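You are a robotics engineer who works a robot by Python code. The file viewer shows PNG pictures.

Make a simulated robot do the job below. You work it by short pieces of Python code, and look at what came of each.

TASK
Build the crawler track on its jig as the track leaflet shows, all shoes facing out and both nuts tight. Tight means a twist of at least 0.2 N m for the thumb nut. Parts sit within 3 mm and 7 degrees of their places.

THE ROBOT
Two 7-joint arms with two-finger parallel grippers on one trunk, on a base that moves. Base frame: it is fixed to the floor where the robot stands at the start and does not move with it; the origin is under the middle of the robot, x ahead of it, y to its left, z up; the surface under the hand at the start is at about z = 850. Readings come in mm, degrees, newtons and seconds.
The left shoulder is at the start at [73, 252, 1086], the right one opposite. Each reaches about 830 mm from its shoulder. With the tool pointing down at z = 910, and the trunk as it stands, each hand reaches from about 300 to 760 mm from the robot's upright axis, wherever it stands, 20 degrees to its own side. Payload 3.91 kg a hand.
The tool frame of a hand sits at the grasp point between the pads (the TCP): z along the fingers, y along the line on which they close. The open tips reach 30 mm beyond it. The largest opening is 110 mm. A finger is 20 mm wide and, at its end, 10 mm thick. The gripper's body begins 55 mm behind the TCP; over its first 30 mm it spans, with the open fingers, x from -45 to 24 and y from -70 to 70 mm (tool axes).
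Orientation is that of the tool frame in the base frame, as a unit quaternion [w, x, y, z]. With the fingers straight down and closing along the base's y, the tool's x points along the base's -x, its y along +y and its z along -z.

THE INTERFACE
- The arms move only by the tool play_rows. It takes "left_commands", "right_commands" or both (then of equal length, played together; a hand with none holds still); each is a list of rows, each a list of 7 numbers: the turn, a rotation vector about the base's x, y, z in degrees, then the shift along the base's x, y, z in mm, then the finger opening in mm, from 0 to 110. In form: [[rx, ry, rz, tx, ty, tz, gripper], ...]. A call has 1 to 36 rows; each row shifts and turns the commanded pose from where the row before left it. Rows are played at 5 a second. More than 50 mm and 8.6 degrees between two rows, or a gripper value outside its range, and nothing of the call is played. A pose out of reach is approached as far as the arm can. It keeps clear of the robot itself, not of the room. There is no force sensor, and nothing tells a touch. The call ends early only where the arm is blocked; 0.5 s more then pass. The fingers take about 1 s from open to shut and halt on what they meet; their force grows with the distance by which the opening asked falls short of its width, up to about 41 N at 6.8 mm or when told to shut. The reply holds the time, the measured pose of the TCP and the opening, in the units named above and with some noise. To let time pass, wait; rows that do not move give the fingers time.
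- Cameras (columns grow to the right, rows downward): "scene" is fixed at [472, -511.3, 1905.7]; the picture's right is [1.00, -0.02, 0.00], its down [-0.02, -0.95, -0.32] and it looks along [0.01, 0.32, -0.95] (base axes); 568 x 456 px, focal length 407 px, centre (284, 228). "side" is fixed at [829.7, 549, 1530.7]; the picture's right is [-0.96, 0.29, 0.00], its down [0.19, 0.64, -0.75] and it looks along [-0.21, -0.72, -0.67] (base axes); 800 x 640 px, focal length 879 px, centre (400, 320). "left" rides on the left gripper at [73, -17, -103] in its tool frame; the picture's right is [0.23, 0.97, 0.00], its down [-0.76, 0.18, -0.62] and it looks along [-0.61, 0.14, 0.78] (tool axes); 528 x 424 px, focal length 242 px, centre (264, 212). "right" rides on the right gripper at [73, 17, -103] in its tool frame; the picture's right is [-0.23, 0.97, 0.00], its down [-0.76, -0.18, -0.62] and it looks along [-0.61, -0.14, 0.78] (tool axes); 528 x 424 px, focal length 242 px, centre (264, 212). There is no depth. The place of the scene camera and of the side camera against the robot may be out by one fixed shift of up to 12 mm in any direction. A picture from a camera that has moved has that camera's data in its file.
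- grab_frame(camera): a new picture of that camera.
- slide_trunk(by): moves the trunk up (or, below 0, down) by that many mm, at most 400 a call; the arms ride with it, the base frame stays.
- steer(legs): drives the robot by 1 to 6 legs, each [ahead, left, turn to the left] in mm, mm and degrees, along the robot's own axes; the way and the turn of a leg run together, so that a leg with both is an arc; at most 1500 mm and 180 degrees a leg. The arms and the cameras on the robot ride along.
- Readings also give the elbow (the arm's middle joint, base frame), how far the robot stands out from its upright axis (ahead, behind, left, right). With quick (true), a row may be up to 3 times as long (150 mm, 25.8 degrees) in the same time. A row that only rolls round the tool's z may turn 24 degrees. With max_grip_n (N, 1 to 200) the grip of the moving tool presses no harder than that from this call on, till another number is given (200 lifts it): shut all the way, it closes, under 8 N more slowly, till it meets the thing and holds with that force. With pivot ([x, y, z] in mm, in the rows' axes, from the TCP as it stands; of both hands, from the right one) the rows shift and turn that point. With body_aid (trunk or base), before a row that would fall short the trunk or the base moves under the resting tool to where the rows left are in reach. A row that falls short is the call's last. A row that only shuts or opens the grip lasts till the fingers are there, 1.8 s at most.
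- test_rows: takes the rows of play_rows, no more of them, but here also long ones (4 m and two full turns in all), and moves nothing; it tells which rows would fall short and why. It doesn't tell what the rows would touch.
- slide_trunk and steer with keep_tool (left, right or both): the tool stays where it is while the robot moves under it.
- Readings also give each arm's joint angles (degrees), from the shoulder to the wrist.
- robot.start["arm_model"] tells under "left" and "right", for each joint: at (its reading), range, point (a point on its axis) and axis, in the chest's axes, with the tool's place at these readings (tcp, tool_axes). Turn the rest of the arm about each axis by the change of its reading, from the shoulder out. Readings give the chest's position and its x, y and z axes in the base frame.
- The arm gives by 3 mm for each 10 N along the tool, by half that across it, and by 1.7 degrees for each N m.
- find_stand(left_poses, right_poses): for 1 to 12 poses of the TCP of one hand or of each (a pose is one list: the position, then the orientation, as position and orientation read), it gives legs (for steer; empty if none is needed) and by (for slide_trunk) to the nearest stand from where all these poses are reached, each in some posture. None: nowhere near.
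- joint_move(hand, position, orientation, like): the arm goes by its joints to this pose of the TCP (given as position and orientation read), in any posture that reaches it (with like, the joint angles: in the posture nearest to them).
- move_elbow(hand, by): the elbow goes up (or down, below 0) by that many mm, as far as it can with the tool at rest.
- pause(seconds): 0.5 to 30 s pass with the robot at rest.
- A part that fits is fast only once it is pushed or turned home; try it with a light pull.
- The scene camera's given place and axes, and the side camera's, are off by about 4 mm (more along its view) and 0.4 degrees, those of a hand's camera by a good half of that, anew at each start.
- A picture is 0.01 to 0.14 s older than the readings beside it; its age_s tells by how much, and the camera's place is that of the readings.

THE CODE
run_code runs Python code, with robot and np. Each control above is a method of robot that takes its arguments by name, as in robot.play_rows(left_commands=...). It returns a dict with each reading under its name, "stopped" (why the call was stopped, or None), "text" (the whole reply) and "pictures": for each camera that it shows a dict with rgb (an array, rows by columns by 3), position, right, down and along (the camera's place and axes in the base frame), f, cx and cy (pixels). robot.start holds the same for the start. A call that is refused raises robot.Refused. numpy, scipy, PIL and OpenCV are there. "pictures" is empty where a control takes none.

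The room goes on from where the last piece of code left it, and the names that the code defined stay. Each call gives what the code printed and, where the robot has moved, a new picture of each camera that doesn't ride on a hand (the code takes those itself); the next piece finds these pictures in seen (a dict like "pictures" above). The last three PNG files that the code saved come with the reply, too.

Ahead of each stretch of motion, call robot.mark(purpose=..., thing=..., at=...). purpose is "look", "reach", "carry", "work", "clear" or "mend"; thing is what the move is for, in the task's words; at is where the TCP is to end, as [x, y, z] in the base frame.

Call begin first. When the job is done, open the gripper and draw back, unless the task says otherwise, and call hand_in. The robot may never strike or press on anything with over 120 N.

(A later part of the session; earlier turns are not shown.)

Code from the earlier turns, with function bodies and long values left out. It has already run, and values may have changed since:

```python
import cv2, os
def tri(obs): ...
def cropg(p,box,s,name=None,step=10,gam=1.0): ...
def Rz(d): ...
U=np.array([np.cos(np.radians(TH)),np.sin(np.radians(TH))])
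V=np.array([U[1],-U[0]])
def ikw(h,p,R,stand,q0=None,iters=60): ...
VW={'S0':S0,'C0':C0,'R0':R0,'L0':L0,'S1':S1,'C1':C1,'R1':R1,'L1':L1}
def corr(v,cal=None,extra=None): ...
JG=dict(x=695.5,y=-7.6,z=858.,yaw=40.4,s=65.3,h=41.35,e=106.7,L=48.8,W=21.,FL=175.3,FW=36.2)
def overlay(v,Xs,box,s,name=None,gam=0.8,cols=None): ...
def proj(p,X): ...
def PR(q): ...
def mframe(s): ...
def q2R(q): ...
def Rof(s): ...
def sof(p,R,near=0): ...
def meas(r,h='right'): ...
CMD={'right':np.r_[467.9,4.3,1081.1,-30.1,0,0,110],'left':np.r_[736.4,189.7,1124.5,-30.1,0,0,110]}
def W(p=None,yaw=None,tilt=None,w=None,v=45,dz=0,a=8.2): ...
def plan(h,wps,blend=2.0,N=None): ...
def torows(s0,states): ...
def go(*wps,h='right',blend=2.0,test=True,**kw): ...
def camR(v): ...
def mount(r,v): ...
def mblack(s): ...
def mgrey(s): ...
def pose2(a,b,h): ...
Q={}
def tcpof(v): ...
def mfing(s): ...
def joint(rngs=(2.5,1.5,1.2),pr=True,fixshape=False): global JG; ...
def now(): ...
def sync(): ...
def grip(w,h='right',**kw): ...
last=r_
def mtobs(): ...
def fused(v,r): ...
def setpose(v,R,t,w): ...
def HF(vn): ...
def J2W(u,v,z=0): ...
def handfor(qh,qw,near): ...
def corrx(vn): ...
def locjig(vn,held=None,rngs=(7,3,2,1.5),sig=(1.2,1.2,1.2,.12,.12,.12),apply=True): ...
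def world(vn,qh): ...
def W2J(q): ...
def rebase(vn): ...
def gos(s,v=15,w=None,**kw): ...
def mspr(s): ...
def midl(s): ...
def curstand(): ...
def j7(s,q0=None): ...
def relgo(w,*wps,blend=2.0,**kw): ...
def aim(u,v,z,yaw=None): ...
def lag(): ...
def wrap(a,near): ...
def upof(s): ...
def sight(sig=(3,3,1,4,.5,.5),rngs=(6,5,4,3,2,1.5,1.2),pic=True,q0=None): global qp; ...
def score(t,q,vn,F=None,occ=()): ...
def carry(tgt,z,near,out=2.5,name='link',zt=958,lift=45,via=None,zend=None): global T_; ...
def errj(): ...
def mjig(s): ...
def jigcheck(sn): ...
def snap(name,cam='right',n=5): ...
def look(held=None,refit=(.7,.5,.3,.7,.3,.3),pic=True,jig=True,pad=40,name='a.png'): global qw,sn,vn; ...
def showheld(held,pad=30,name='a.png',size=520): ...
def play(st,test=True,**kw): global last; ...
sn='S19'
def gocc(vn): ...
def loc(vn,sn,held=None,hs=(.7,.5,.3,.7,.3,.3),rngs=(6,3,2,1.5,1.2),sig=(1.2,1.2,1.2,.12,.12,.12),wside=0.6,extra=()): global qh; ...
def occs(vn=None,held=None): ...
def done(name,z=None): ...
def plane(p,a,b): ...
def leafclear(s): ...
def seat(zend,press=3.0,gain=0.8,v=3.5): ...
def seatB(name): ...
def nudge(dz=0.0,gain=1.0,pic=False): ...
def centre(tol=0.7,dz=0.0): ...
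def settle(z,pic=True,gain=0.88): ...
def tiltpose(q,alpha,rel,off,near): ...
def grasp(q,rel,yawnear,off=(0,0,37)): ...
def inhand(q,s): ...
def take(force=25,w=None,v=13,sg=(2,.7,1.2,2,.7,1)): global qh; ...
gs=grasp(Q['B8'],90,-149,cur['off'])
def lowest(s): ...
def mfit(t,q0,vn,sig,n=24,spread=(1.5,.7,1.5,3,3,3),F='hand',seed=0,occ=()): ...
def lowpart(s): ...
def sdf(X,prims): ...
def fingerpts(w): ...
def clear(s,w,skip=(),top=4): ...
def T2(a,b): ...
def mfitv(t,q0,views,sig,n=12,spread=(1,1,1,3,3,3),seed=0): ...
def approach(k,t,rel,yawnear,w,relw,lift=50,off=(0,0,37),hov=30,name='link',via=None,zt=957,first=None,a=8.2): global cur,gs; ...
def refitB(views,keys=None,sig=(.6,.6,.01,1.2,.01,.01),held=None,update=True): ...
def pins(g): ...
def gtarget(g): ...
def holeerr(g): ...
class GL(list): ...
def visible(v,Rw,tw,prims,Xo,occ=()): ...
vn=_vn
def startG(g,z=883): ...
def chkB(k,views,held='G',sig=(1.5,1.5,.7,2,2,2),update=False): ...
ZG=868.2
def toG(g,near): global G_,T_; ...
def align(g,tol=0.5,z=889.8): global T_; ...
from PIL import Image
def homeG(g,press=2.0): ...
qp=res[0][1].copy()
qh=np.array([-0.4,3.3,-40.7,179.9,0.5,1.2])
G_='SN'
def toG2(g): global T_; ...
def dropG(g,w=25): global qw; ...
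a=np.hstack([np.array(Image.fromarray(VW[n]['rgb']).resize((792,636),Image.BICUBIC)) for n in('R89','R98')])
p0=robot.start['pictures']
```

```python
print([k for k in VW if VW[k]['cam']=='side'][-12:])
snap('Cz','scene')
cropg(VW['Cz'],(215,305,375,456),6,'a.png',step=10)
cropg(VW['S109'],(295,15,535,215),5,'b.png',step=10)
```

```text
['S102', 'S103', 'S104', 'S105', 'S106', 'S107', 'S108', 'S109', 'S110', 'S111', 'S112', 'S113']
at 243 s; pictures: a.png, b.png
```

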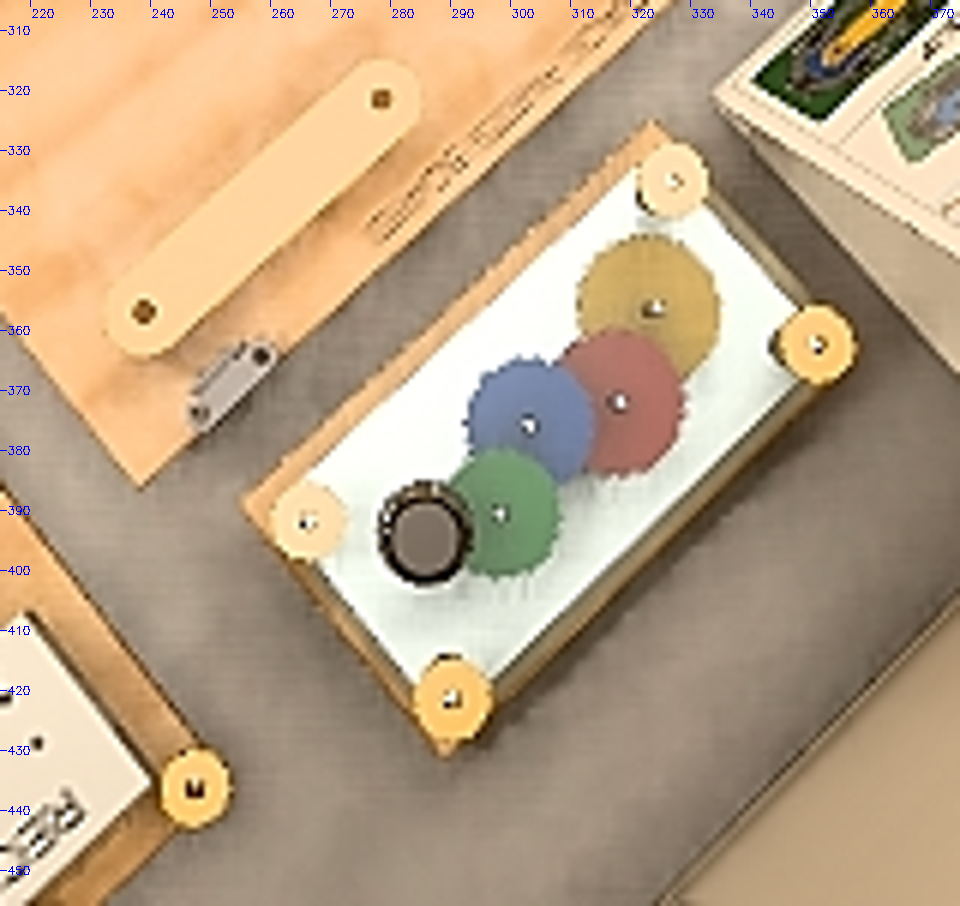

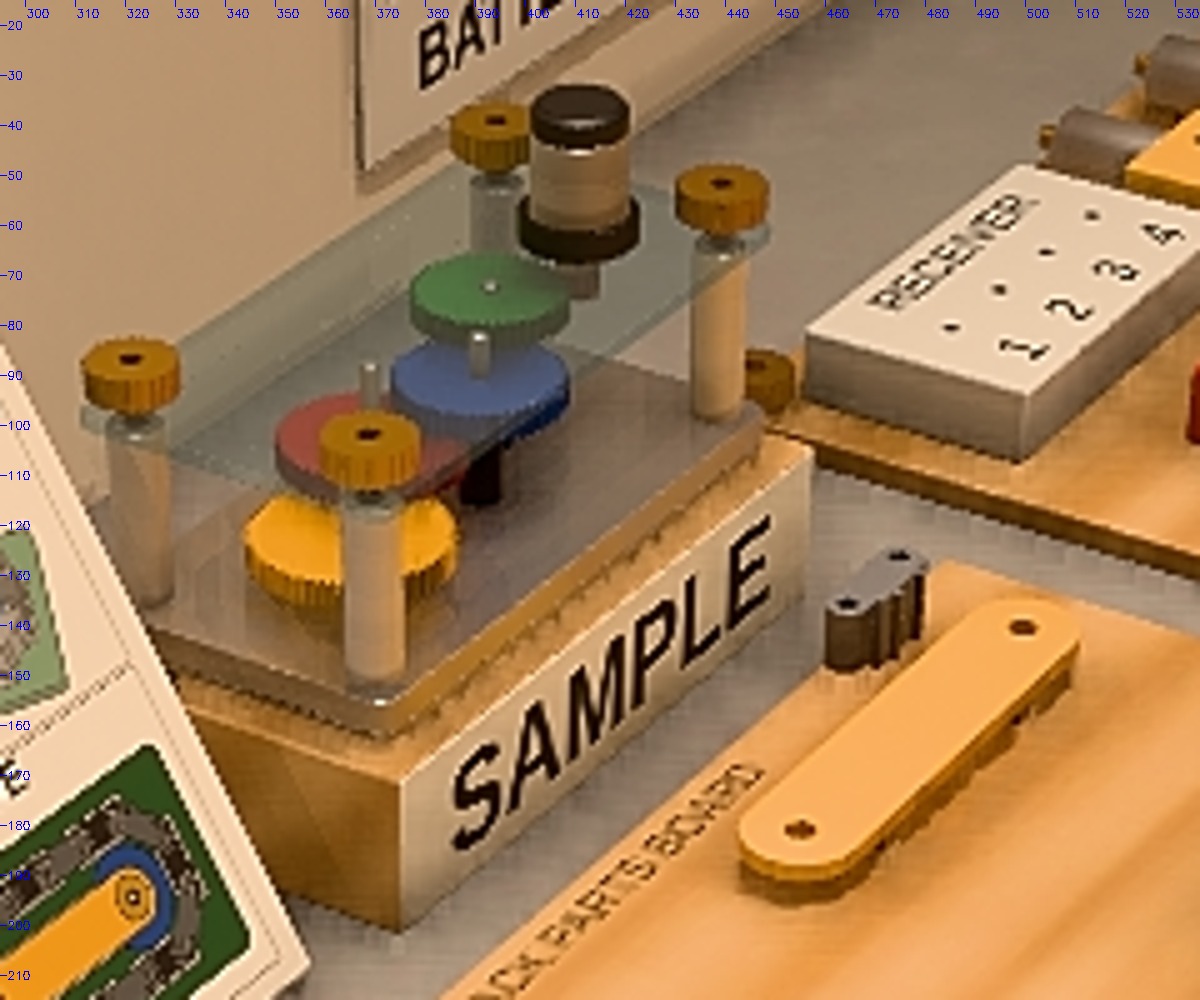

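```python
C=corr(VW['Cz']); S=corr(VW['S109'])
def uv(X): return np.r_[X[:2]@U[:2],X[:2]@V[:2],X[2]].round(1)
pts={'nutA':((266.3,392),(439.3,51.6)),'nutB':((327.3,335),(368.6,101.8)),'nutC':((290.2,421.3),(394.2,39)),'nutD':((351,362.3),(321,86.8)),'knob':((285.8,394),(411,36)),'baseA':((255,389),(457.5,105)),'baseB':((323.7,325),(375,171.5)),
 'holeS':((278.6,321.4),(455,181)),'holeI':((239,356.9),(499.5,140.3)),'g1':((258.4,364.2),(464.5,135.7)),'g2':((248.3,373.7),(474.8,126)),'N2':((247.5,436.5),(446.5,88)),'rec':((240.2,435.3),(456.3,81.3)),'rec2':((219,407.3),(500.3,93.5))}
for k,(a,b) in pts.items():
    X,e=tri([(C,*a),(S,*b)]); print(k,X.round(1),uv(X),e)
print(U,V)
```

```text
nutA [ 441.3 -565.8  983.2] [-30.7 716.9 983.2] [array([-0.1, -0. ]), array([-0.1,  0. ])]
nutB [ 576.1 -450.6  984.3] [146.7 716.5 984.3] [array([-0.2, -0.1]), array([-0.4, -0. ])]
nutC [ 490.8 -623.1  983.6] [-30.1 792.6 983.6] [array([-0.1, -0. ]), array([-0.2, -0. ])]
nutD [ 625.  -508.8  983.9] [146.2 792.5 983.9] [array([-0.1, -0. ]), array([-0.2, -0. ])]
knob [ 482.4 -568.8 1010.1] [  -1.3  745.8 1010.1] [array([-0.1, -0. ]), array([-0.2, -0. ])]
baseA [ 411.4 -563.5  897. ] [-51.9 695.7 897. ] [array([-0.2, -0.1]), array([-0.4,  0. ])]
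baseB [ 577.6 -420.8  898.4] [167.1 694.8 898.4] [array([-0.2, -0.1]), array([-0.5, -0. ])]
holeS [ 468.2 -408.   871.3] [ 92.1 614.1 871.3] [array([-0., -0.]), array([-0.,  0.])]
holeI [ 370.6 -491.3  871.2] [-36.2 614.4 871.2] [array([-0., -0.]), array([-0.1,  0. ])]
g1 [ 418.4 -509.   876.9] [-11.3 658.8 876.9] [array([-0., -0.]), array([-0.,  0.])]
g2 [ 394.5 -530.3  877.4] [-43.3 659.5 877.4] [array([0., 0.]), array([ 0.1, -0. ])]
N2 [ 392.8 -666.   871.6] [-132.5  761.8  871.6] [array([-0.4, -0.2]), array([-0.7,  0. ])]
rec [ 377.7 -661.9  882.9] [-141.4  748.8  882.9] [array([-0.2, -0.1]), array([-0.3,  0. ])]
rec2 [ 327.2 -602.3  883.8] [-141.2  670.7  883.8] [array([-0.3, -0.1]), array([-0.5,  0. ])]
[0.76153831 0.6481199 ] [ 0.6481199  -0.76153831]
at 243 s; pictures: none, as the robot has not moved
```

```python
def boxedges(x0,x1,y0,y1,z0,z1):
    P=[]
    for a in np.linspace(0,1,14):
        for i in(0,1):
            for j in(0,1):
                P+=[[x0+a*(x1-x0),(y0,y1)[i],(z0,z1)[j]],[(x0,x1)[i],y0+a*(y1-y0),(z0,z1)[j]],[(x0,x1)[i],(y0,y1)[j],z0+a*(z1-z0)]]
    return np.array(P)
def gover(bx,names,size=480):
    ims=[]
    for n in names:
        R,t,w=VW['R'+n[1:]]['tcp']; v=corr(VW[n]); c=proj(v,(R@[0,0,-80.]+t)[None])[0]; b=(int(c[0])-75,int(c[1])-75,int(c[0])+75,int(c[1])+75)
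        ims.append(cv2.resize(overlay(v,[boxedges(*bb)@R.T+t for bb in bx],b,size/150,gam=0.6),(size,size)))
    return ims
ims=gover([(-45,-22,-70,-30,-125,-80)],['S95','S102','S109'])+gover([],['S95','S102','S109']) if False else gover([(-45,-22,-70,-30,-125,-80)],['S95','S102','S109','S90','S84','S88'])
Image.fromarray(np.vstack([np.hstack(ims[:3]),np.hstack(ims[3:])])).save('a.png')
```

```text
at 243 s; pictures: a.png
```

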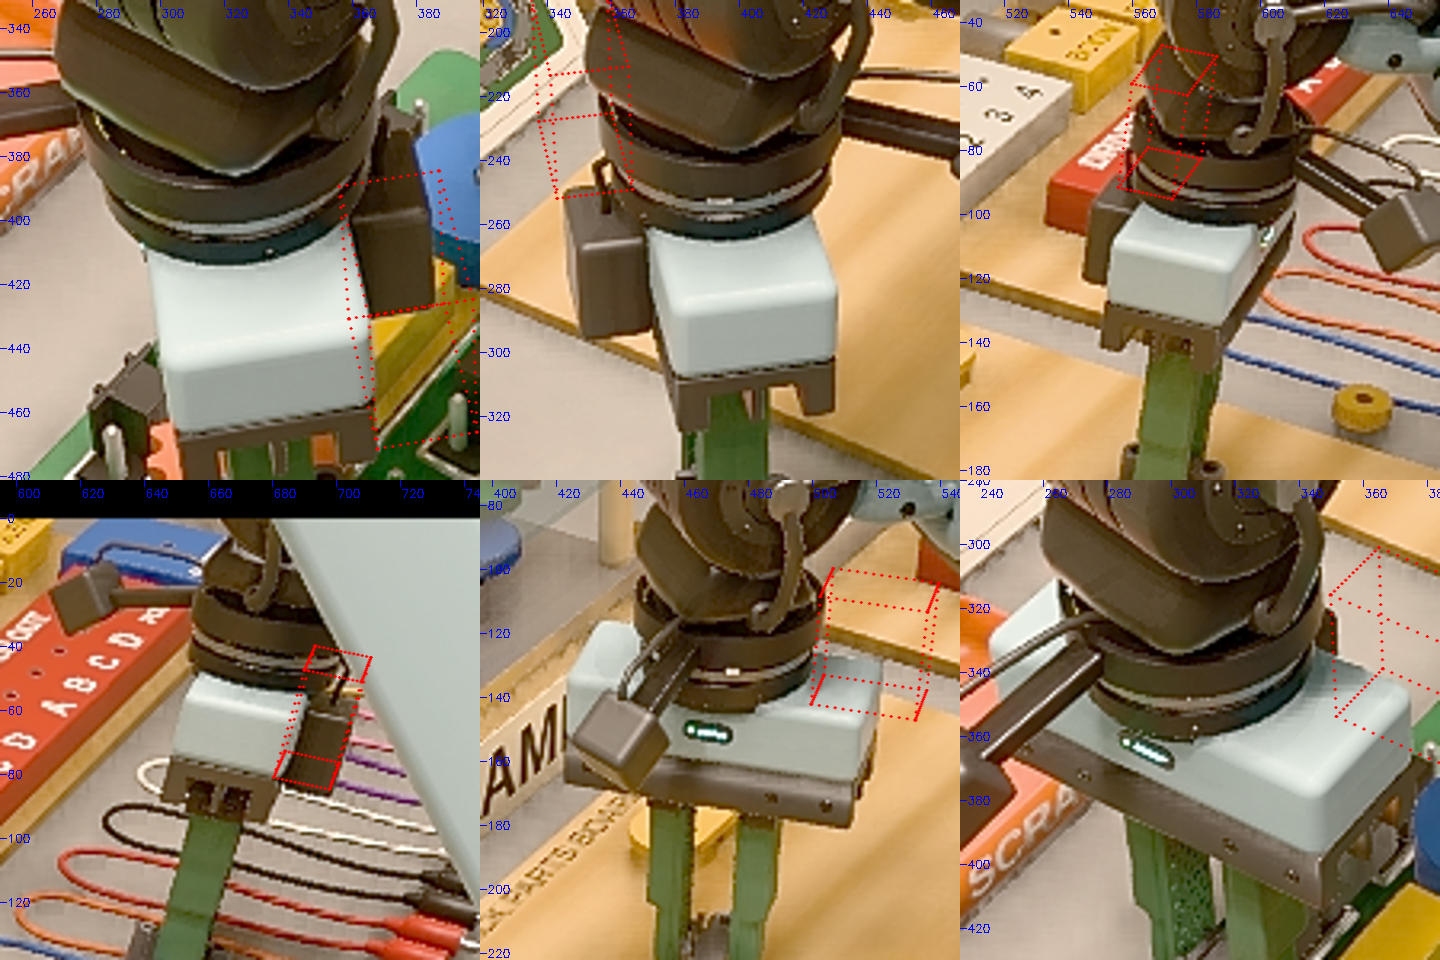

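```python
ims=gover([(-45,-23,-22,22,-105,-66)],['S95','S102','S109','S90','S84','S88'])
Image.fromarray(np.vstack([np.hstack(ims[:3]),np.hstack(ims[3:])])).save('a.png')
```

```text
at 243 s; pictures: a.png
```

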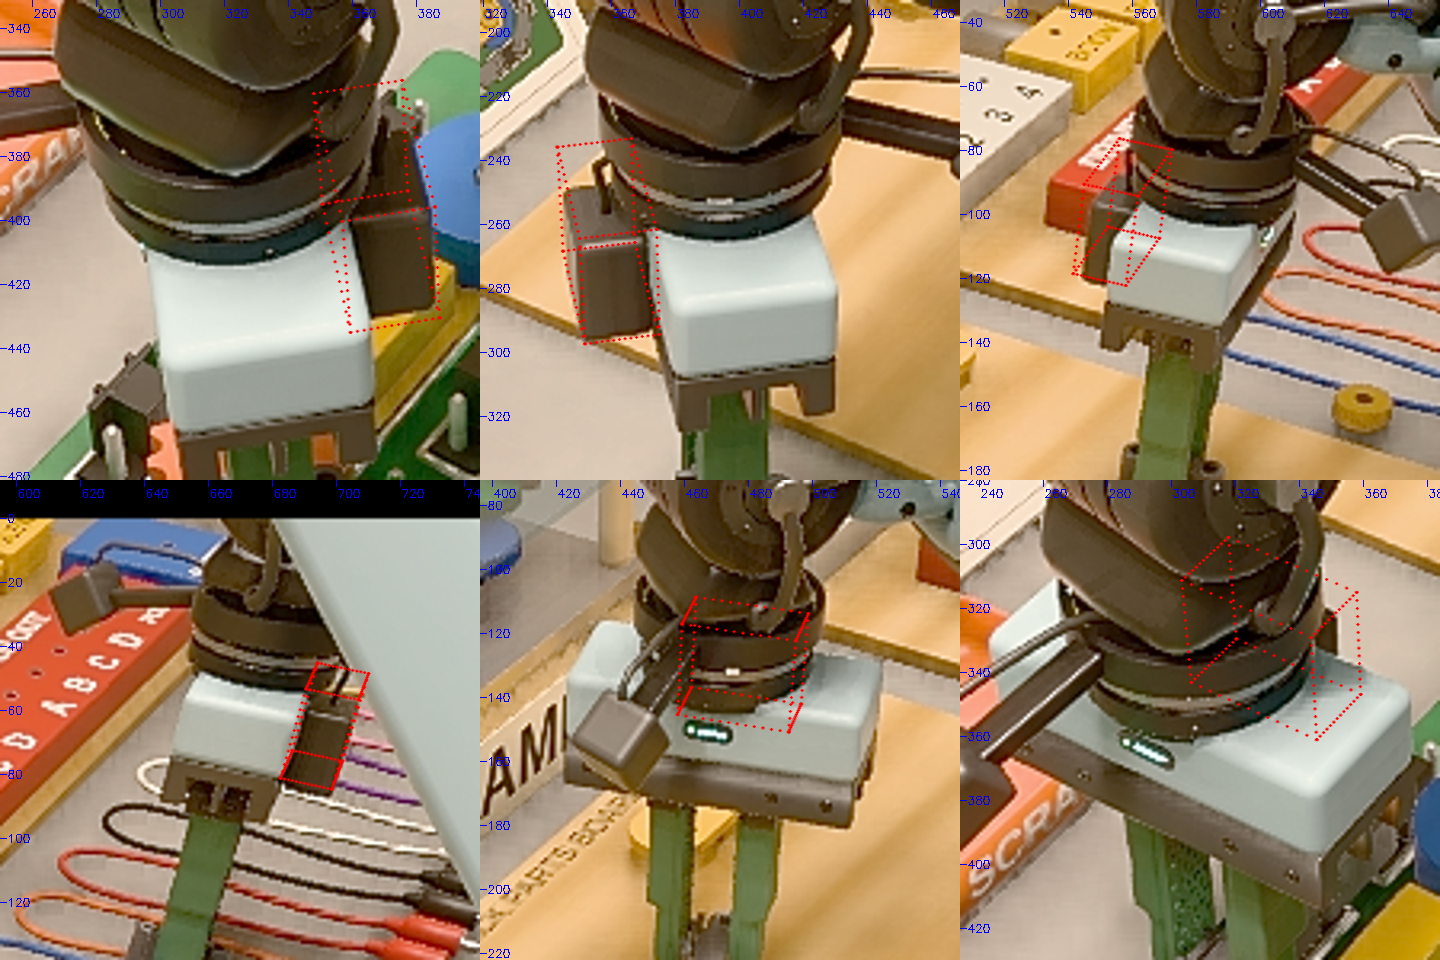

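```python
Q['G5']=np.array([406.5,-519.6,858.3,41.8,0,0])
cur={'alpha':-8}
sG5=grasp(Q['G5'],-90,-47,(0,0,11)); (u,v,y),sp=gtarget('NS'); sNS=grasp(np.r_[J2W(u,v,881.5),JG['yaw']+y,0,0],-90,-47,(0,0,11)); print(sG5.round(1),sNS.round(1),clear(sNS,44.6),clear(sNS,50))
cur={}
PO={'G5':sG5,'NS':sNS,'bar':np.array([419.4,-449.6,892,-139.6,0,0]),'barJ':np.r_[J2W(0,0,920),-139.6,0,0],'N1':np.array([200.8,-406,882,-139,0,0]),'N2':np.array([392.8,-666,892,-300,0,0]),'N2up':np.array([392.8,-666,960,-300,0,0]),'S':np.r_[J2W(64,0,925),-140,0,0],'I':np.r_[J2W(-64,0,925),-140,0,0]}
q0=np.array(last['right_joint angles']); c0,h0=curstand()
for du,dv,dh in((-70,100,0),(-90,90,0),(-100,70,5),(-110,60,10)):
    st=(c0+du*U[:2]+dv*V[:2],h0+dh); print(du,dv,dh,st)
    for k,s in PO.items():
        qq=q0.copy(); qq[6]=-150 if k=='G5' else (60 if k[:2]=='N2' else 0); qq[1]=50; qq[3]=80
        q,e,el=ikw('right',s[:3],Rof(s),st,qq); print('   ',k,q.round().astype(int),round(e,1),el.round())
```

```text
[ 403.8 -516.6  898.   -48.2   -6.    -5.3] [697.   53.  921.2 -49.   -6.   -5.3] [('bN3', 0.6), ('bN2', 0.6), ('S', 3.8), ('gNI', 10.8)] [('bN3', 0.6), ('bN2', 0.6), ('S', 3.9), ('gNI', 8.4)]
-70 100 0 (array([255.10430858, 167.67777617]), -30.1)
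    G5 [ 108   83  -77  101  -96   85 -143] 0.0 [  91. -406. 1078.]
    NS [131  -8 -96  85 -87  86 -69] 0.0 [ 509. -182. 1139.]
    bar [111  79 -80 108 -92  91 -42] 0.0 [ 113. -412. 1077.]
    barJ [129   0 -95  84 -82  86  13] 0.0 [ 493. -228. 1129.]
    N1 [ 89 122 -74 131 -86  70 -60] 0.0 [ -64. -284. 1174.]
    N2 [119  63 -87  46 -91  90  73] 0.0 [ 204. -421. 1082.]
    N2up [128  62 -89  44 -93  98  72] 0.0 [ 210. -420. 1111.]
    S [128 -12 -95  65 -81  87   7] 0.0 [ 517. -161. 1124.]
    I [130  11 -95  99 -82  85  17] 0.0 [ 460. -282. 1135.]
-90 90 0 (array([233.39234342, 162.33076123]), -30.1)
    G5 [ 111   79  -79  100  -97   86 -141] 0.0 [  88. -416. 1077.]
    NS [130 -11 -96  78 -87  87 -72] 0.0 [ 492. -171. 1134.]
    bar [114  75 -83 106 -92  91 -40] 0.0 [ 112. -422. 1077.]
    barJ [128  -3 -95  77 -82  86   9] 0.0 [ 480. -215. 1126.]
    N1 [ 88 118 -72 132 -86  72 -55] 0.0 [ -75. -305. 1166.]
    N2 [119  60 -88  45 -91  90  74] 0.0 [ 199. -426. 1083.]
    N2up [128  59 -90  43 -92  97  74] 0.0 [ 204. -424. 1113.]
    S [127 -17 -94  56 -82  89   2] 0.0 [ 500. -141. 1119.]
    I [129   8 -95  93 -82  86  14] 0.0 [ 448. -273. 1134.]
-100 70 5 (array([212.81456232, 171.08032837]), -25.1)
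    G5 [ 107   84  -75   99  -96   85 -142] 0.0 [  90. -412. 1080.]
    NS [130  -5 -97  79 -87  87 -72] 0.0 [ 493. -172. 1134.]
    bar [110  80 -79 105 -92  91 -41] 0.0 [ 112. -417. 1077.]
    barJ [128   3 -96  78 -82  86   9] 0.0 [ 480. -215. 1125.]
    N1 [ 89 123 -75 131 -85  70 -56] 0.0 [ -70. -300. 1176.]
    N2 [118  65 -86  43 -92  90  73] 0.0 [ 205. -421. 1082.]
    N2up [128  63 -89  41 -94  98  72] 0.0 [ 211. -420. 1111.]
    S [127 -11 -95  57 -82  88   2] 0.0 [ 501. -142. 1119.]
    I [129  14 -95  94 -82  86  14] 0.0 [ 448. -273. 1132.]
-110 60 10 (array([198.71798023, 172.21451243]), -20.1)
    G5 [ 101   91  -71  101  -95   83 -142] 0.0 [  90. -411. 1089.]
    NS [130   0 -97  81 -88  87 -71] 0.0 [ 501. -177. 1135.]
    bar [105  87 -74 107 -91  90 -41] 0.0 [ 112. -417. 1082.]
    barJ [128   8 -96  81 -82  86  11] 0.0 [ 486. -222. 1125.]
    N1 [ 90 129 -79 132 -85  68 -58] 0.0 [ -63. -294. 1187.]
    N2 [116  72 -84  45 -92  91  74] 0.0 [ 202. -423. 1080.]
    N2up [127  70 -86  43 -96  99  73] 0.0 [ 208. -422. 1106.]
    S [127  -4 -95  61 -82  88   4] 0.0 [ 508. -152. 1120.]
    I [129  20 -95  96 -83  87  16] 0.0 [ 454. -278. 1129.]
at 243 s; pictures: none, as the robot has not moved
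```

```python
p=CMD['right'][:3]; robot.mark(purpose='clear',thing='grey link',at=[float(p[0]-25),float(p[1]-20),962.])
go(W(dz=26,v=18),W(np.r_[p[0]-25,p[1]-20,962],v=25,w=40))
robot.mark(purpose='reach',thing='grey link',at=[float(x) for x in sG5[:3]])
b0=last['robot x, y, heading']; r=robot.steer(legs=[[71,-99,0]]); last=r; print(r['text'][:1300])
b1=r['robot x, y, heading']
for h in('right','left'):
    m=meas(r,h); c=CMD[h].copy(); dh=b1[2]-b0[2]
    c[:2]=np.array(b1[:2])+Rz(dh)[:2,:2]@(c[:2]-np.array(b0[:2])); c[3]+=dh; print(h,(m-c[:6]).round(1)); CMD[h]=c
```

```text
r t 243.9 n 5 at [763.7  17.3 961.1 -95.3] err [-1.7 -0.3 -0.9 -0.3  0.4  0.3] w 40.0 j7 -56.8
t: 245.2
left_position: [734.6, 376.2, 920.8]
left_orientation: [0.0, 0.26, 0.966, 0.001]
left_width: 109.7
left_joint angles: [130.9, 99.7, -94.1, 137.1, -86.9, 95.3, -142.3]
left_elbow: [592.1, 649.7, 1079.3]
right_position: [777.9, -106.9, 959.8]
right_orientation: [-0.006, 0.738, 0.675, 0.002]
right_width: 40.0
right_joint angles: [124.7, -0.7, -84.0, 57.2, -89.3, 97.3, -56.8]
right_elbow: [496.2, -222.5, 1115.7]
trunk travel left (down, up): [-350.0, 164.0]
robot x, y, heading: [255.1, 169.6, -30.1]
stands out: [652.0, 305.0, 651.0, 310.0]
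chest position: [304.1, 136.0, 1096.2]
chest axes: [[0.7436, -0.4301, -0.512], [0.5016, 0.8651, 0.0017], [0.4422, -0.2581, 0.859]]
right [ 1.  -4.9 -2.2 -0.1  0.7  0.3]
left [ 3.1 -4.2  0.8 -0.   0.1 -0. ]
at 245 s; pictures: scene, side
```

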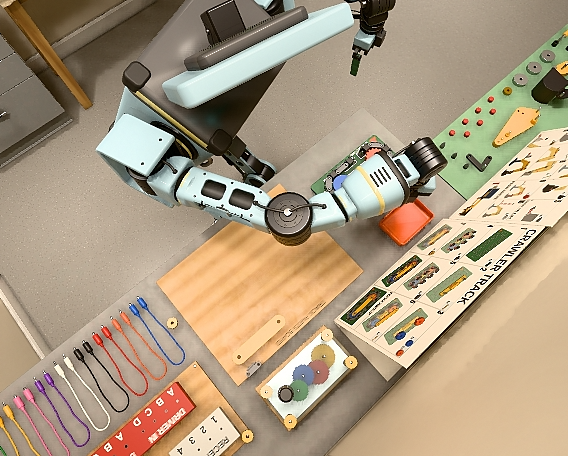

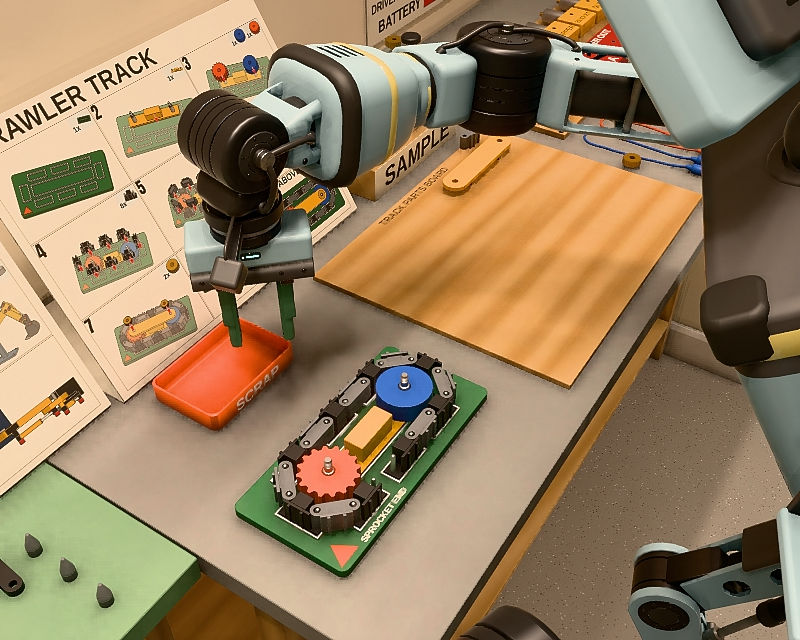

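```python
for h in('right','left'): CMD[h][:2]+=[2.3,-4.4]
def approach2(k,t,rel,yawnear,w,off,alpha,name,via,hov=28,relw=None,zt=962):
    global gs,cur
    cur=dict(k=k,t=t,rel=rel,off=off,w=w,alpha=alpha); gs=grasp(Q[k],rel,yawnear,off); u=upof(gs); print('IK',j7(gs),gs.round(1))
    robot.mark(purpose='reach',thing=name,at=[float(x) for x in gs[:3]])
    top=gs[:3]+u*(hov+22)
    wps=via(gs)+[W(top,gs[3],gs[4:6],w=w,v=28,a=7),W(gs[:3]+u*hov,v=15)]
    if relw is None: go(*wps)
    else: relgo(relw,*wps)
def T2W(u,v,z): return np.r_[u*U[:2]+v*V[:2],z]
approach2('G5','G',-90,-47,55,(0,0,11),-8,'grey link',lambda gs:[W(T2W(25,628,962),gs[3],gs[4:6],w=55,a=7)],hov=27)
sight(); print(qp.round(1)); refitB([sn]); VB=vn
Image.fromarray(VW[vn]['rgb']).resize((1320,1060),Image.BICUBIC).save('b.png')
```

```text
IK (array([ 109,   82,  -77,  101,  -96,   85, -144]), np.float64(0.0), array([  92., -404., 1079.])) [ 403.8 -516.6  898.   -48.2   -6.    -5.3]
r t 249.0 n 17 at [ 401.4 -514.6  924.3  -48.3] err [ 0.1 -0.8 -0.5 -0.1  0.1  0.8] w 54.9 j7 -143.1
fit [ 408.05 -520.39  858.98   42.05    0.     -0.01] sd [0.25 0.33 0.58 0.51 0.44 0.44] {} n [272] med 0.27
  moved by [ 1.55 -0.79  0.68  0.25  0.   -0.01] score 0.36
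[ 408.1 -520.4  859.    42.     0.    -0. ]
bS [-0.23  0.16] 0.2 d [ 0.   -0.11  0.04] [188] [0.13 0.16 0.55]
bI [0.11 0.26] 0.2 d [-0.06 -0.03  0.04] [83] [0.21 0.24 0.84]
bF1 [-0.41 -0.27] -0.2 d [-0.04 -0.    0.  ] [103] [0.19 0.22 0.73]
bF2 [-0.6  -0.13] 0.3 d [0.01 0.   0.06] [127] [0.18 0.21 0.74]
bF3 [-0.56  0.18] -0.2 d [0.02 0.03 0.1 ] [104] [0.17 0.19 0.7 ]
bN3 [-0.04  0.22] 0.0 d [ 0.01  0.   -0.  ] [194] [0.14 0.17 0.59]
bN1 [-0.06  0.2 ] -0.7 d [-0.   -0.   -0.03] [170] [0.17 0.2  0.69]
bN2 [-0.37 -0.16] -0.0 d [-0.    0.    0.01] [217] [0.14 0.17 0.58]
at 249 s; pictures: scene, side, a.png, b.png
```

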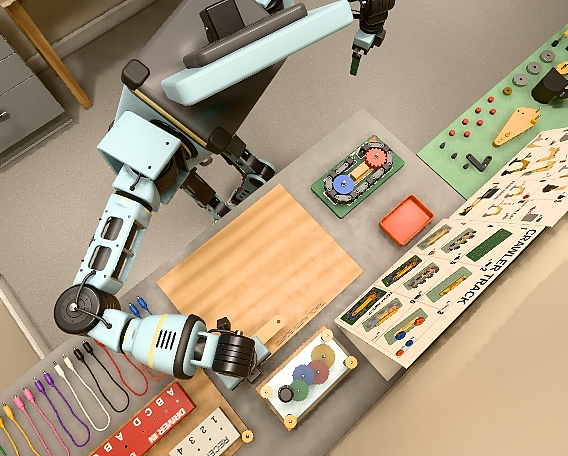

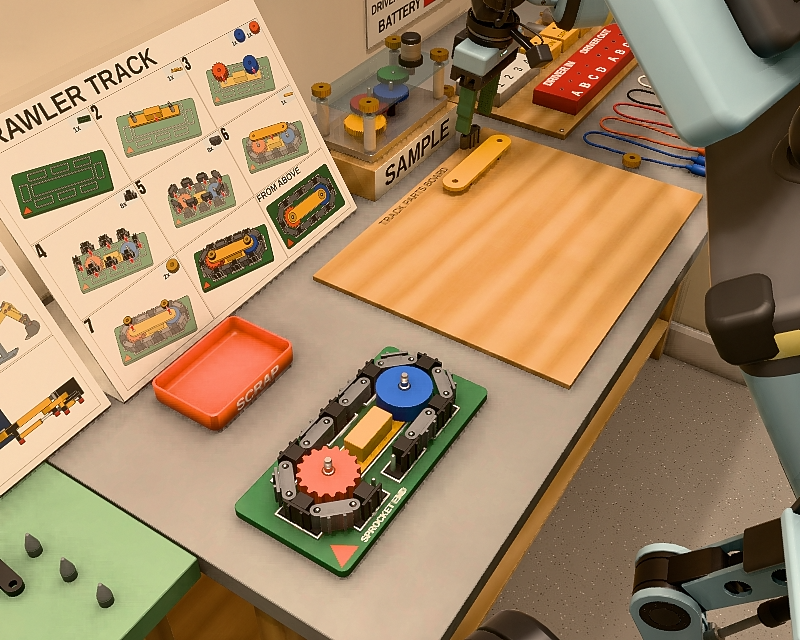

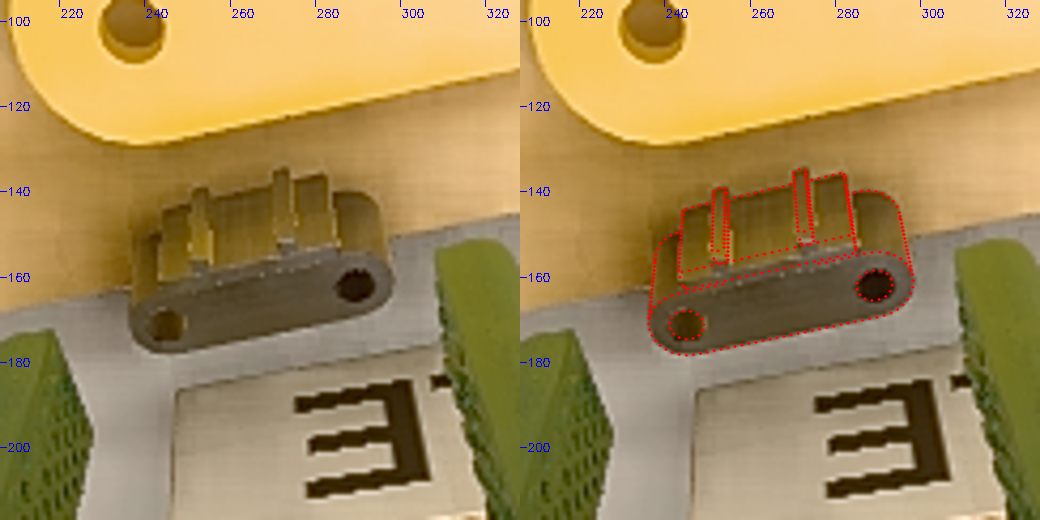

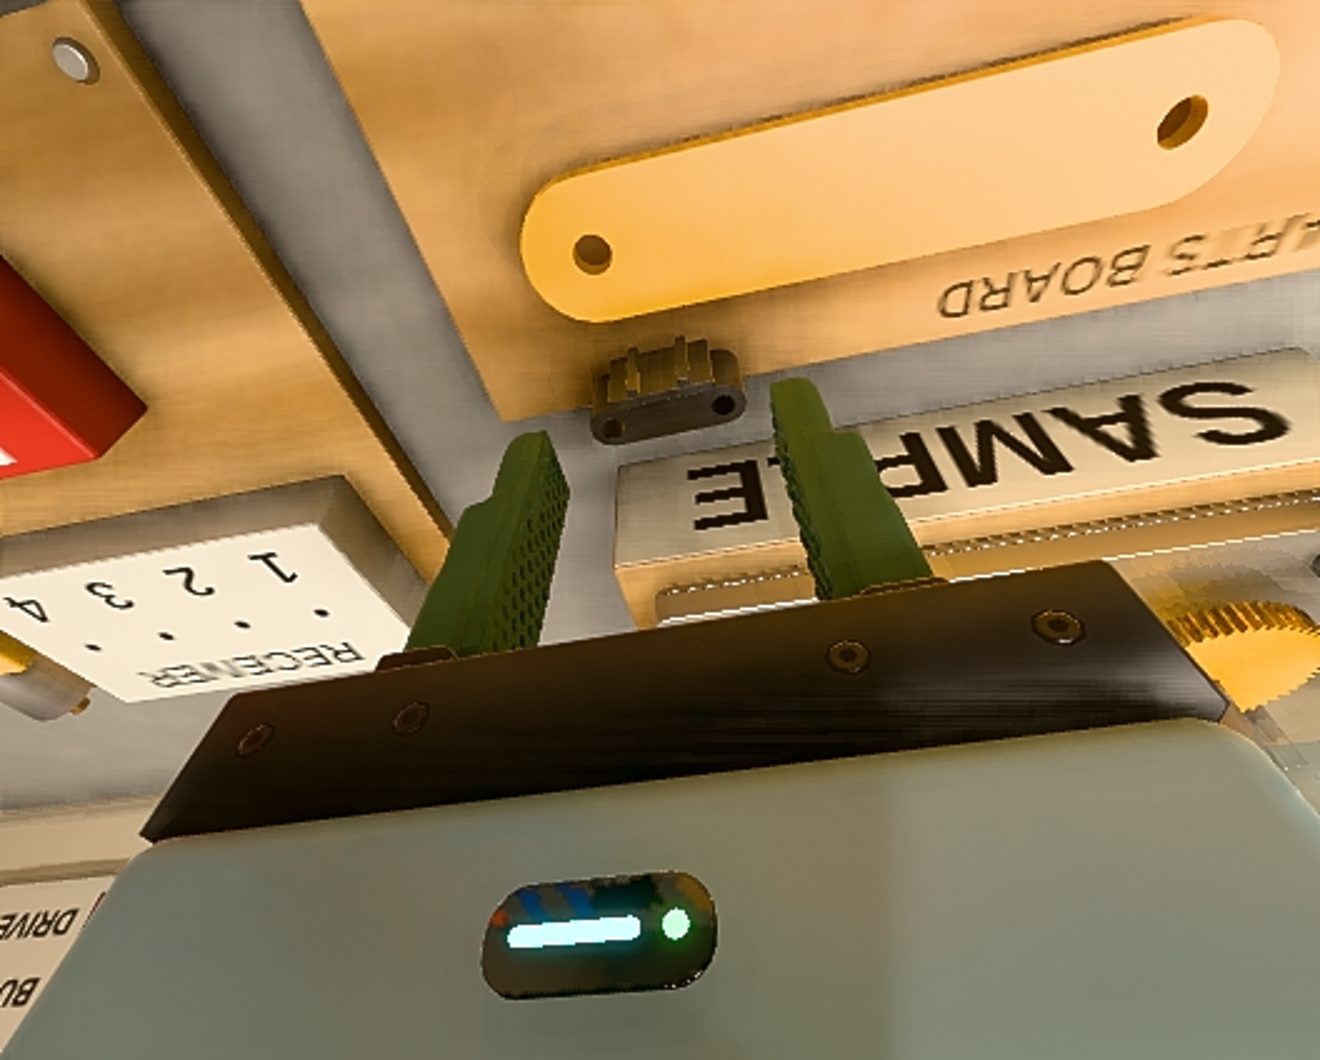

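```python
qp[4:6]=0; cur['off']=(0,0,11.2); take(force=28,sg=(1.5,1,1.2,2,1,1.5)); print(qh.round(2)); VB2=vn
```

```text
r t 250.3 n 5 at [ 406.  -517.3  899.   -48. ] err [ 0.7  0.1  0.1 -0.1  0.1 -0.1] w 54.9 j7 -143.6
r t 251.3 n 1 at [ 406.  -517.4  899.1  -48. ] err [ 0.7 -0.   0.2 -0.1  0.1 -0.1] w 43.8 j7 -143.6
fit [ -2.52  -0.13 -40.07  90.08   0.06   7.59] sd [0.32 0.22 0.59 0.54 0.64 0.77] {} n [239] med 0.27
  score 0.33 d [-0.96 -0.13  0.02  0.08  0.06 -0.41]
[ -2.52  -0.13 -40.07  90.08   0.06   7.59]
at 251 s; pictures: scene, side, h.png
```

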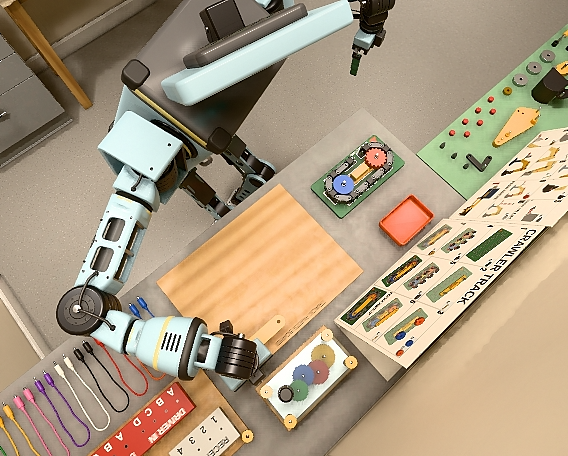

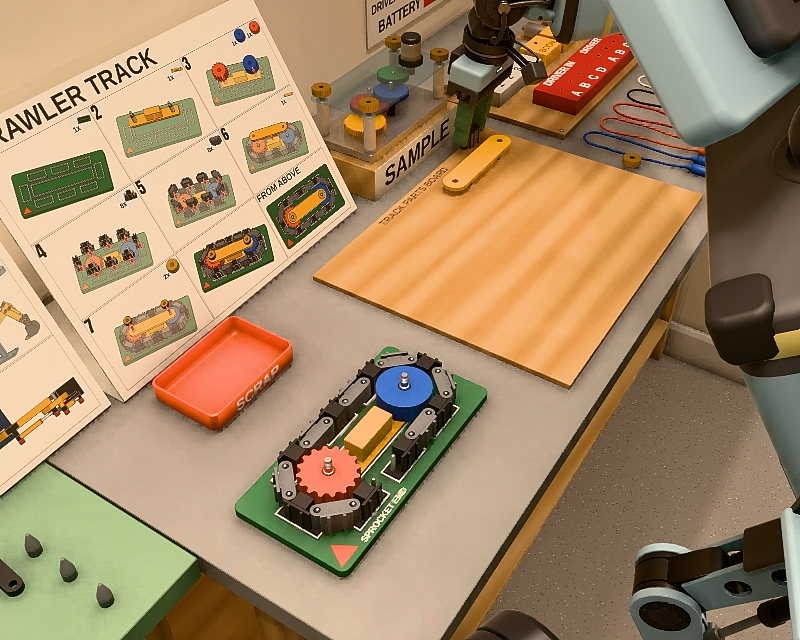

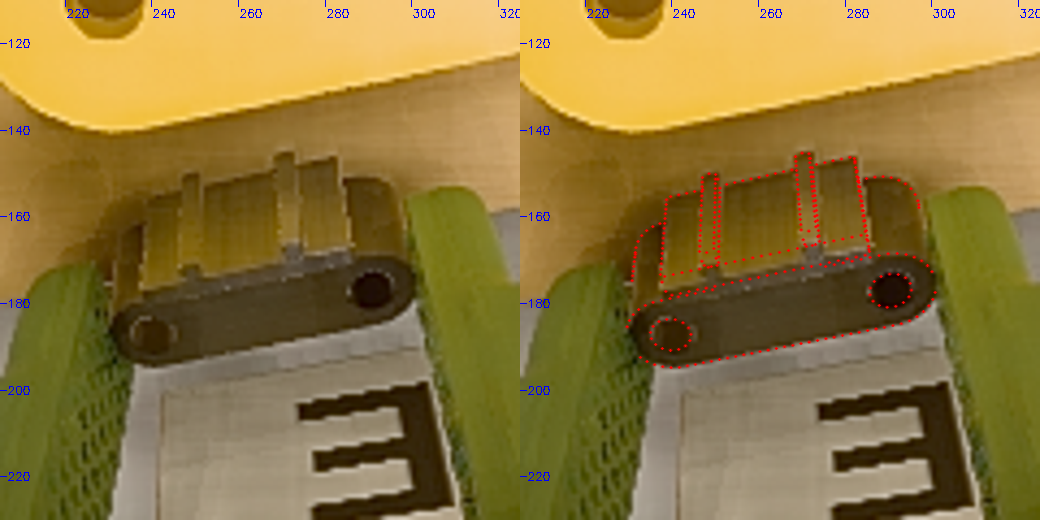

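```python
G_='NS'; carry(gtarget(G_)[0],898,-49,out=0,name='grey link',zt=962,lift=48,zend=881.5)
look('G',refit=(1,.7,.7,1.2,.7,1),pad=24); print(errj().round(2))
```

```text
IK (array([132,  -8, -95,  84, -85,  87, -70]), np.float64(0.0), array([ 506., -182., 1149.]))
r t 255.9 n 21 at [697.7  50.7 937.9 -49.2] err [-0.2 -1.5 -0.2 -0.1 -0.2 -0.2] w 43.8 j7 -69.2
!! JIG SHIFT? (array([-0.23,  0.39, -0.26]), 36)
R116 loc d [-0.2  0.5 -0. ] sd [0.19 0.2  0.27]  lines:6/0.06 stat:2260/0.29 held:241/0.27 side:99/0.32 | st-cmd [-0.49 -0.49 -0.25 -0.18 -0.25 -0.05] | qh [ -2.51  -0.02 -40.11  90.17   0.03   7.58]
!! JIG SHIFT? (array([-0.27,  0.44, -0.29]), 37)
R117 loc d [-0.2  0.5 -0. ] sd [0.2  0.2  0.27]  lines:6/0.06 stat:2259/0.29 held:238/0.27 side:100/0.34 | st-cmd [-0.51 -0.49 -0.24 -0.17 -0.25 -0.06] | qh [ -2.47  -0.02 -40.18  90.22   0.03   7.57]
[ -0.67  -0.27 897.68  -0.04  -0.26  -0.07]
at 256 s; pictures: scene, side, a.png
```

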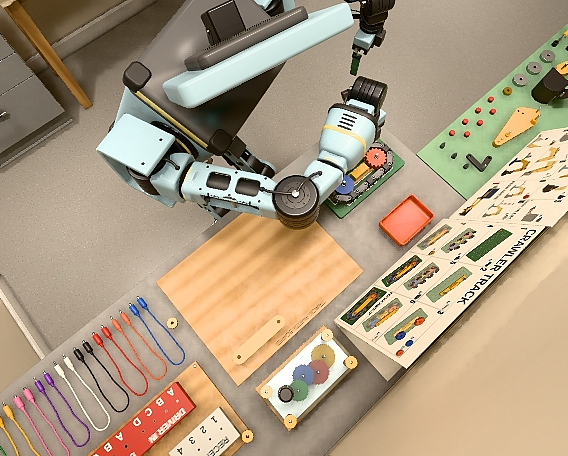

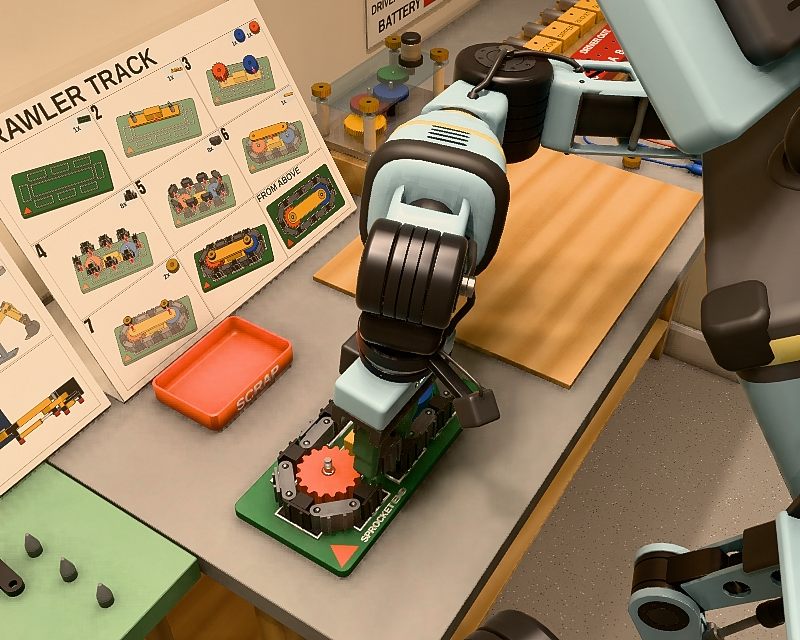

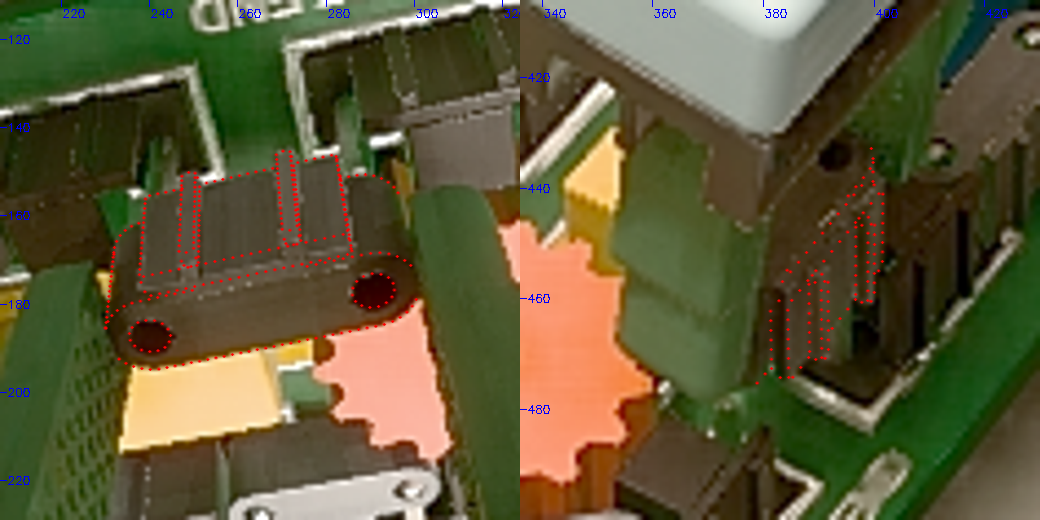

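```python
def pshift(a,b,box):
    A=cv2.cvtColor(VW[a]['rgb'],cv2.COLOR_RGB2GRAY).astype(np.float32)[box[1]:box[3],box[0]:box[2]]; B=cv2.cvtColor(VW[b]['rgb'],cv2.COLOR_RGB2GRAY).astype(np.float32)[box[1]:box[3],box[0]:box[2]]
    M=np.eye(2,3,dtype=np.float32); cc,M=cv2.findTransformECC(A,B,M,cv2.MOTION_TRANSLATION,(3,50,1e-5),None,3); return M[:,2].round(2),round(cc,3)
print(pshift('S109',sn,(228,470,275,540)),pshift('S109',sn,(315,538,375,585)))
assert np.abs(pshift('S109',sn,(315,538,375,585))[0]).max()<0.2
toG2(G_)
```

```text
(array([-0.37, -0.2 ], dtype=float32), 0.932) (array([-0.02, -0.16], dtype=float32), 0.983)
  bN2 235 [ 0.06 -0.03] -0.05
  bN3 295 [-0.01 -0.15] 0.08
span 32.26
r t 256.7 n 3 at [698.   52.1 931.2 -49.3] err [ 0.1  0.  -0.3  0.1  0.3 -0.1] w 43.8 j7 -69.3
!! JIG SHIFT? (array([-0.25,  0.41, -0.26]), 34)
R118 loc d [0.2 0.8 0.1] sd [0.18 0.19 0.25]  lines:2/0.02 stat:2067/0.30 held:233/0.45 side:103/0.35 | st-cmd [ 0.51  0.18 -0.43  0.15  0.36 -0.02] | qh [ -2.5    0.01 -40.18  90.14   0.05   7.57]
ERR [  0.68   0.02 890.85   0.08   0.35  -0.02]
holes [[0.81, -0.0], [0.55, 0.04]]
at 257 s; pictures: scene, side, a.png
```

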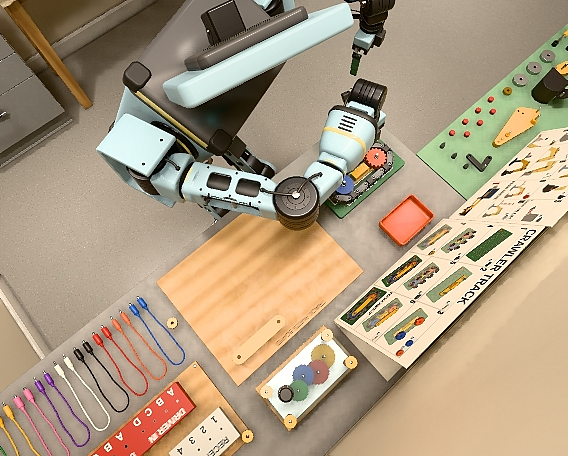

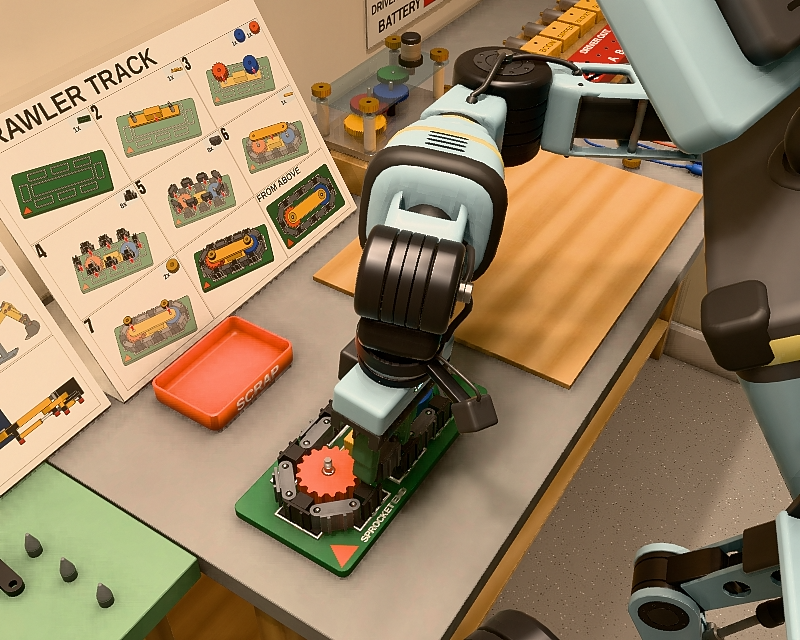

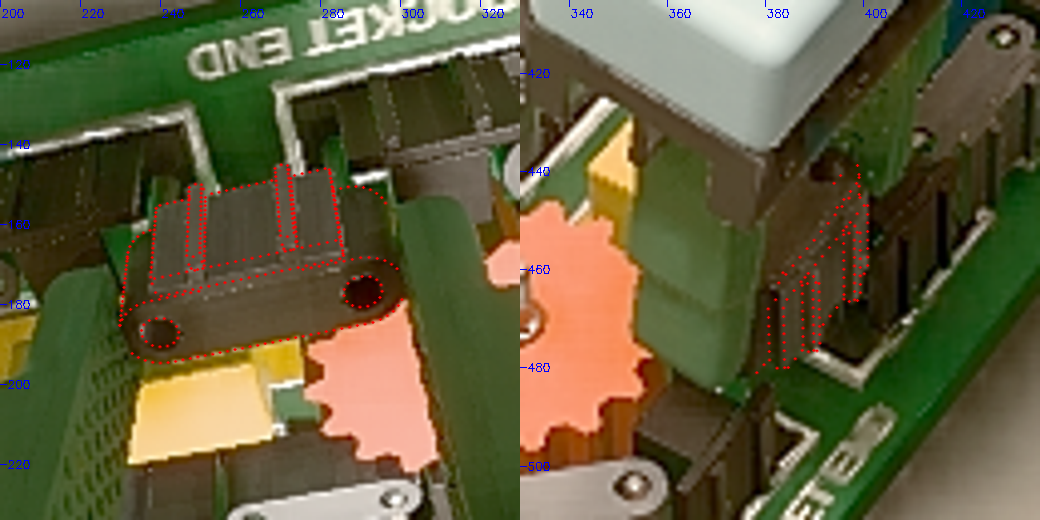

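```python
align(G_,tol=0.7); startG(G_,882.2); print(clear(VW[vn]['st'],44))
```

```text
holes [[0.81, -0.0], [0.55, 0.04]]
r t 258.0 n 5 at [697.   52.4 921.7 -49.3] err [-1.1  0.3 -0.7  0.  -0.1 -0.1] w 43.8 j7 -68.9
R119 loc d [0.2 0.1 0. ] sd [0.19 0.18 0.24]  lines:4/0.10 stat:1824/0.34 held:217/0.32 side:107/0.26 | st-cmd [-0.46  0.76 -0.49  0.08 -0.1  -0.05] | qh [ -2.61   0.43 -39.92  90.01  -0.27   7.73]
ERR [  0.91   1.06 881.95  -0.04   0.16   0.27]
[('bN2', 1.2), ('bN3', 1.4), ('S', 4.4), ('gSN', 11.0)]
at 258 s; pictures: scene, side, a.png
```

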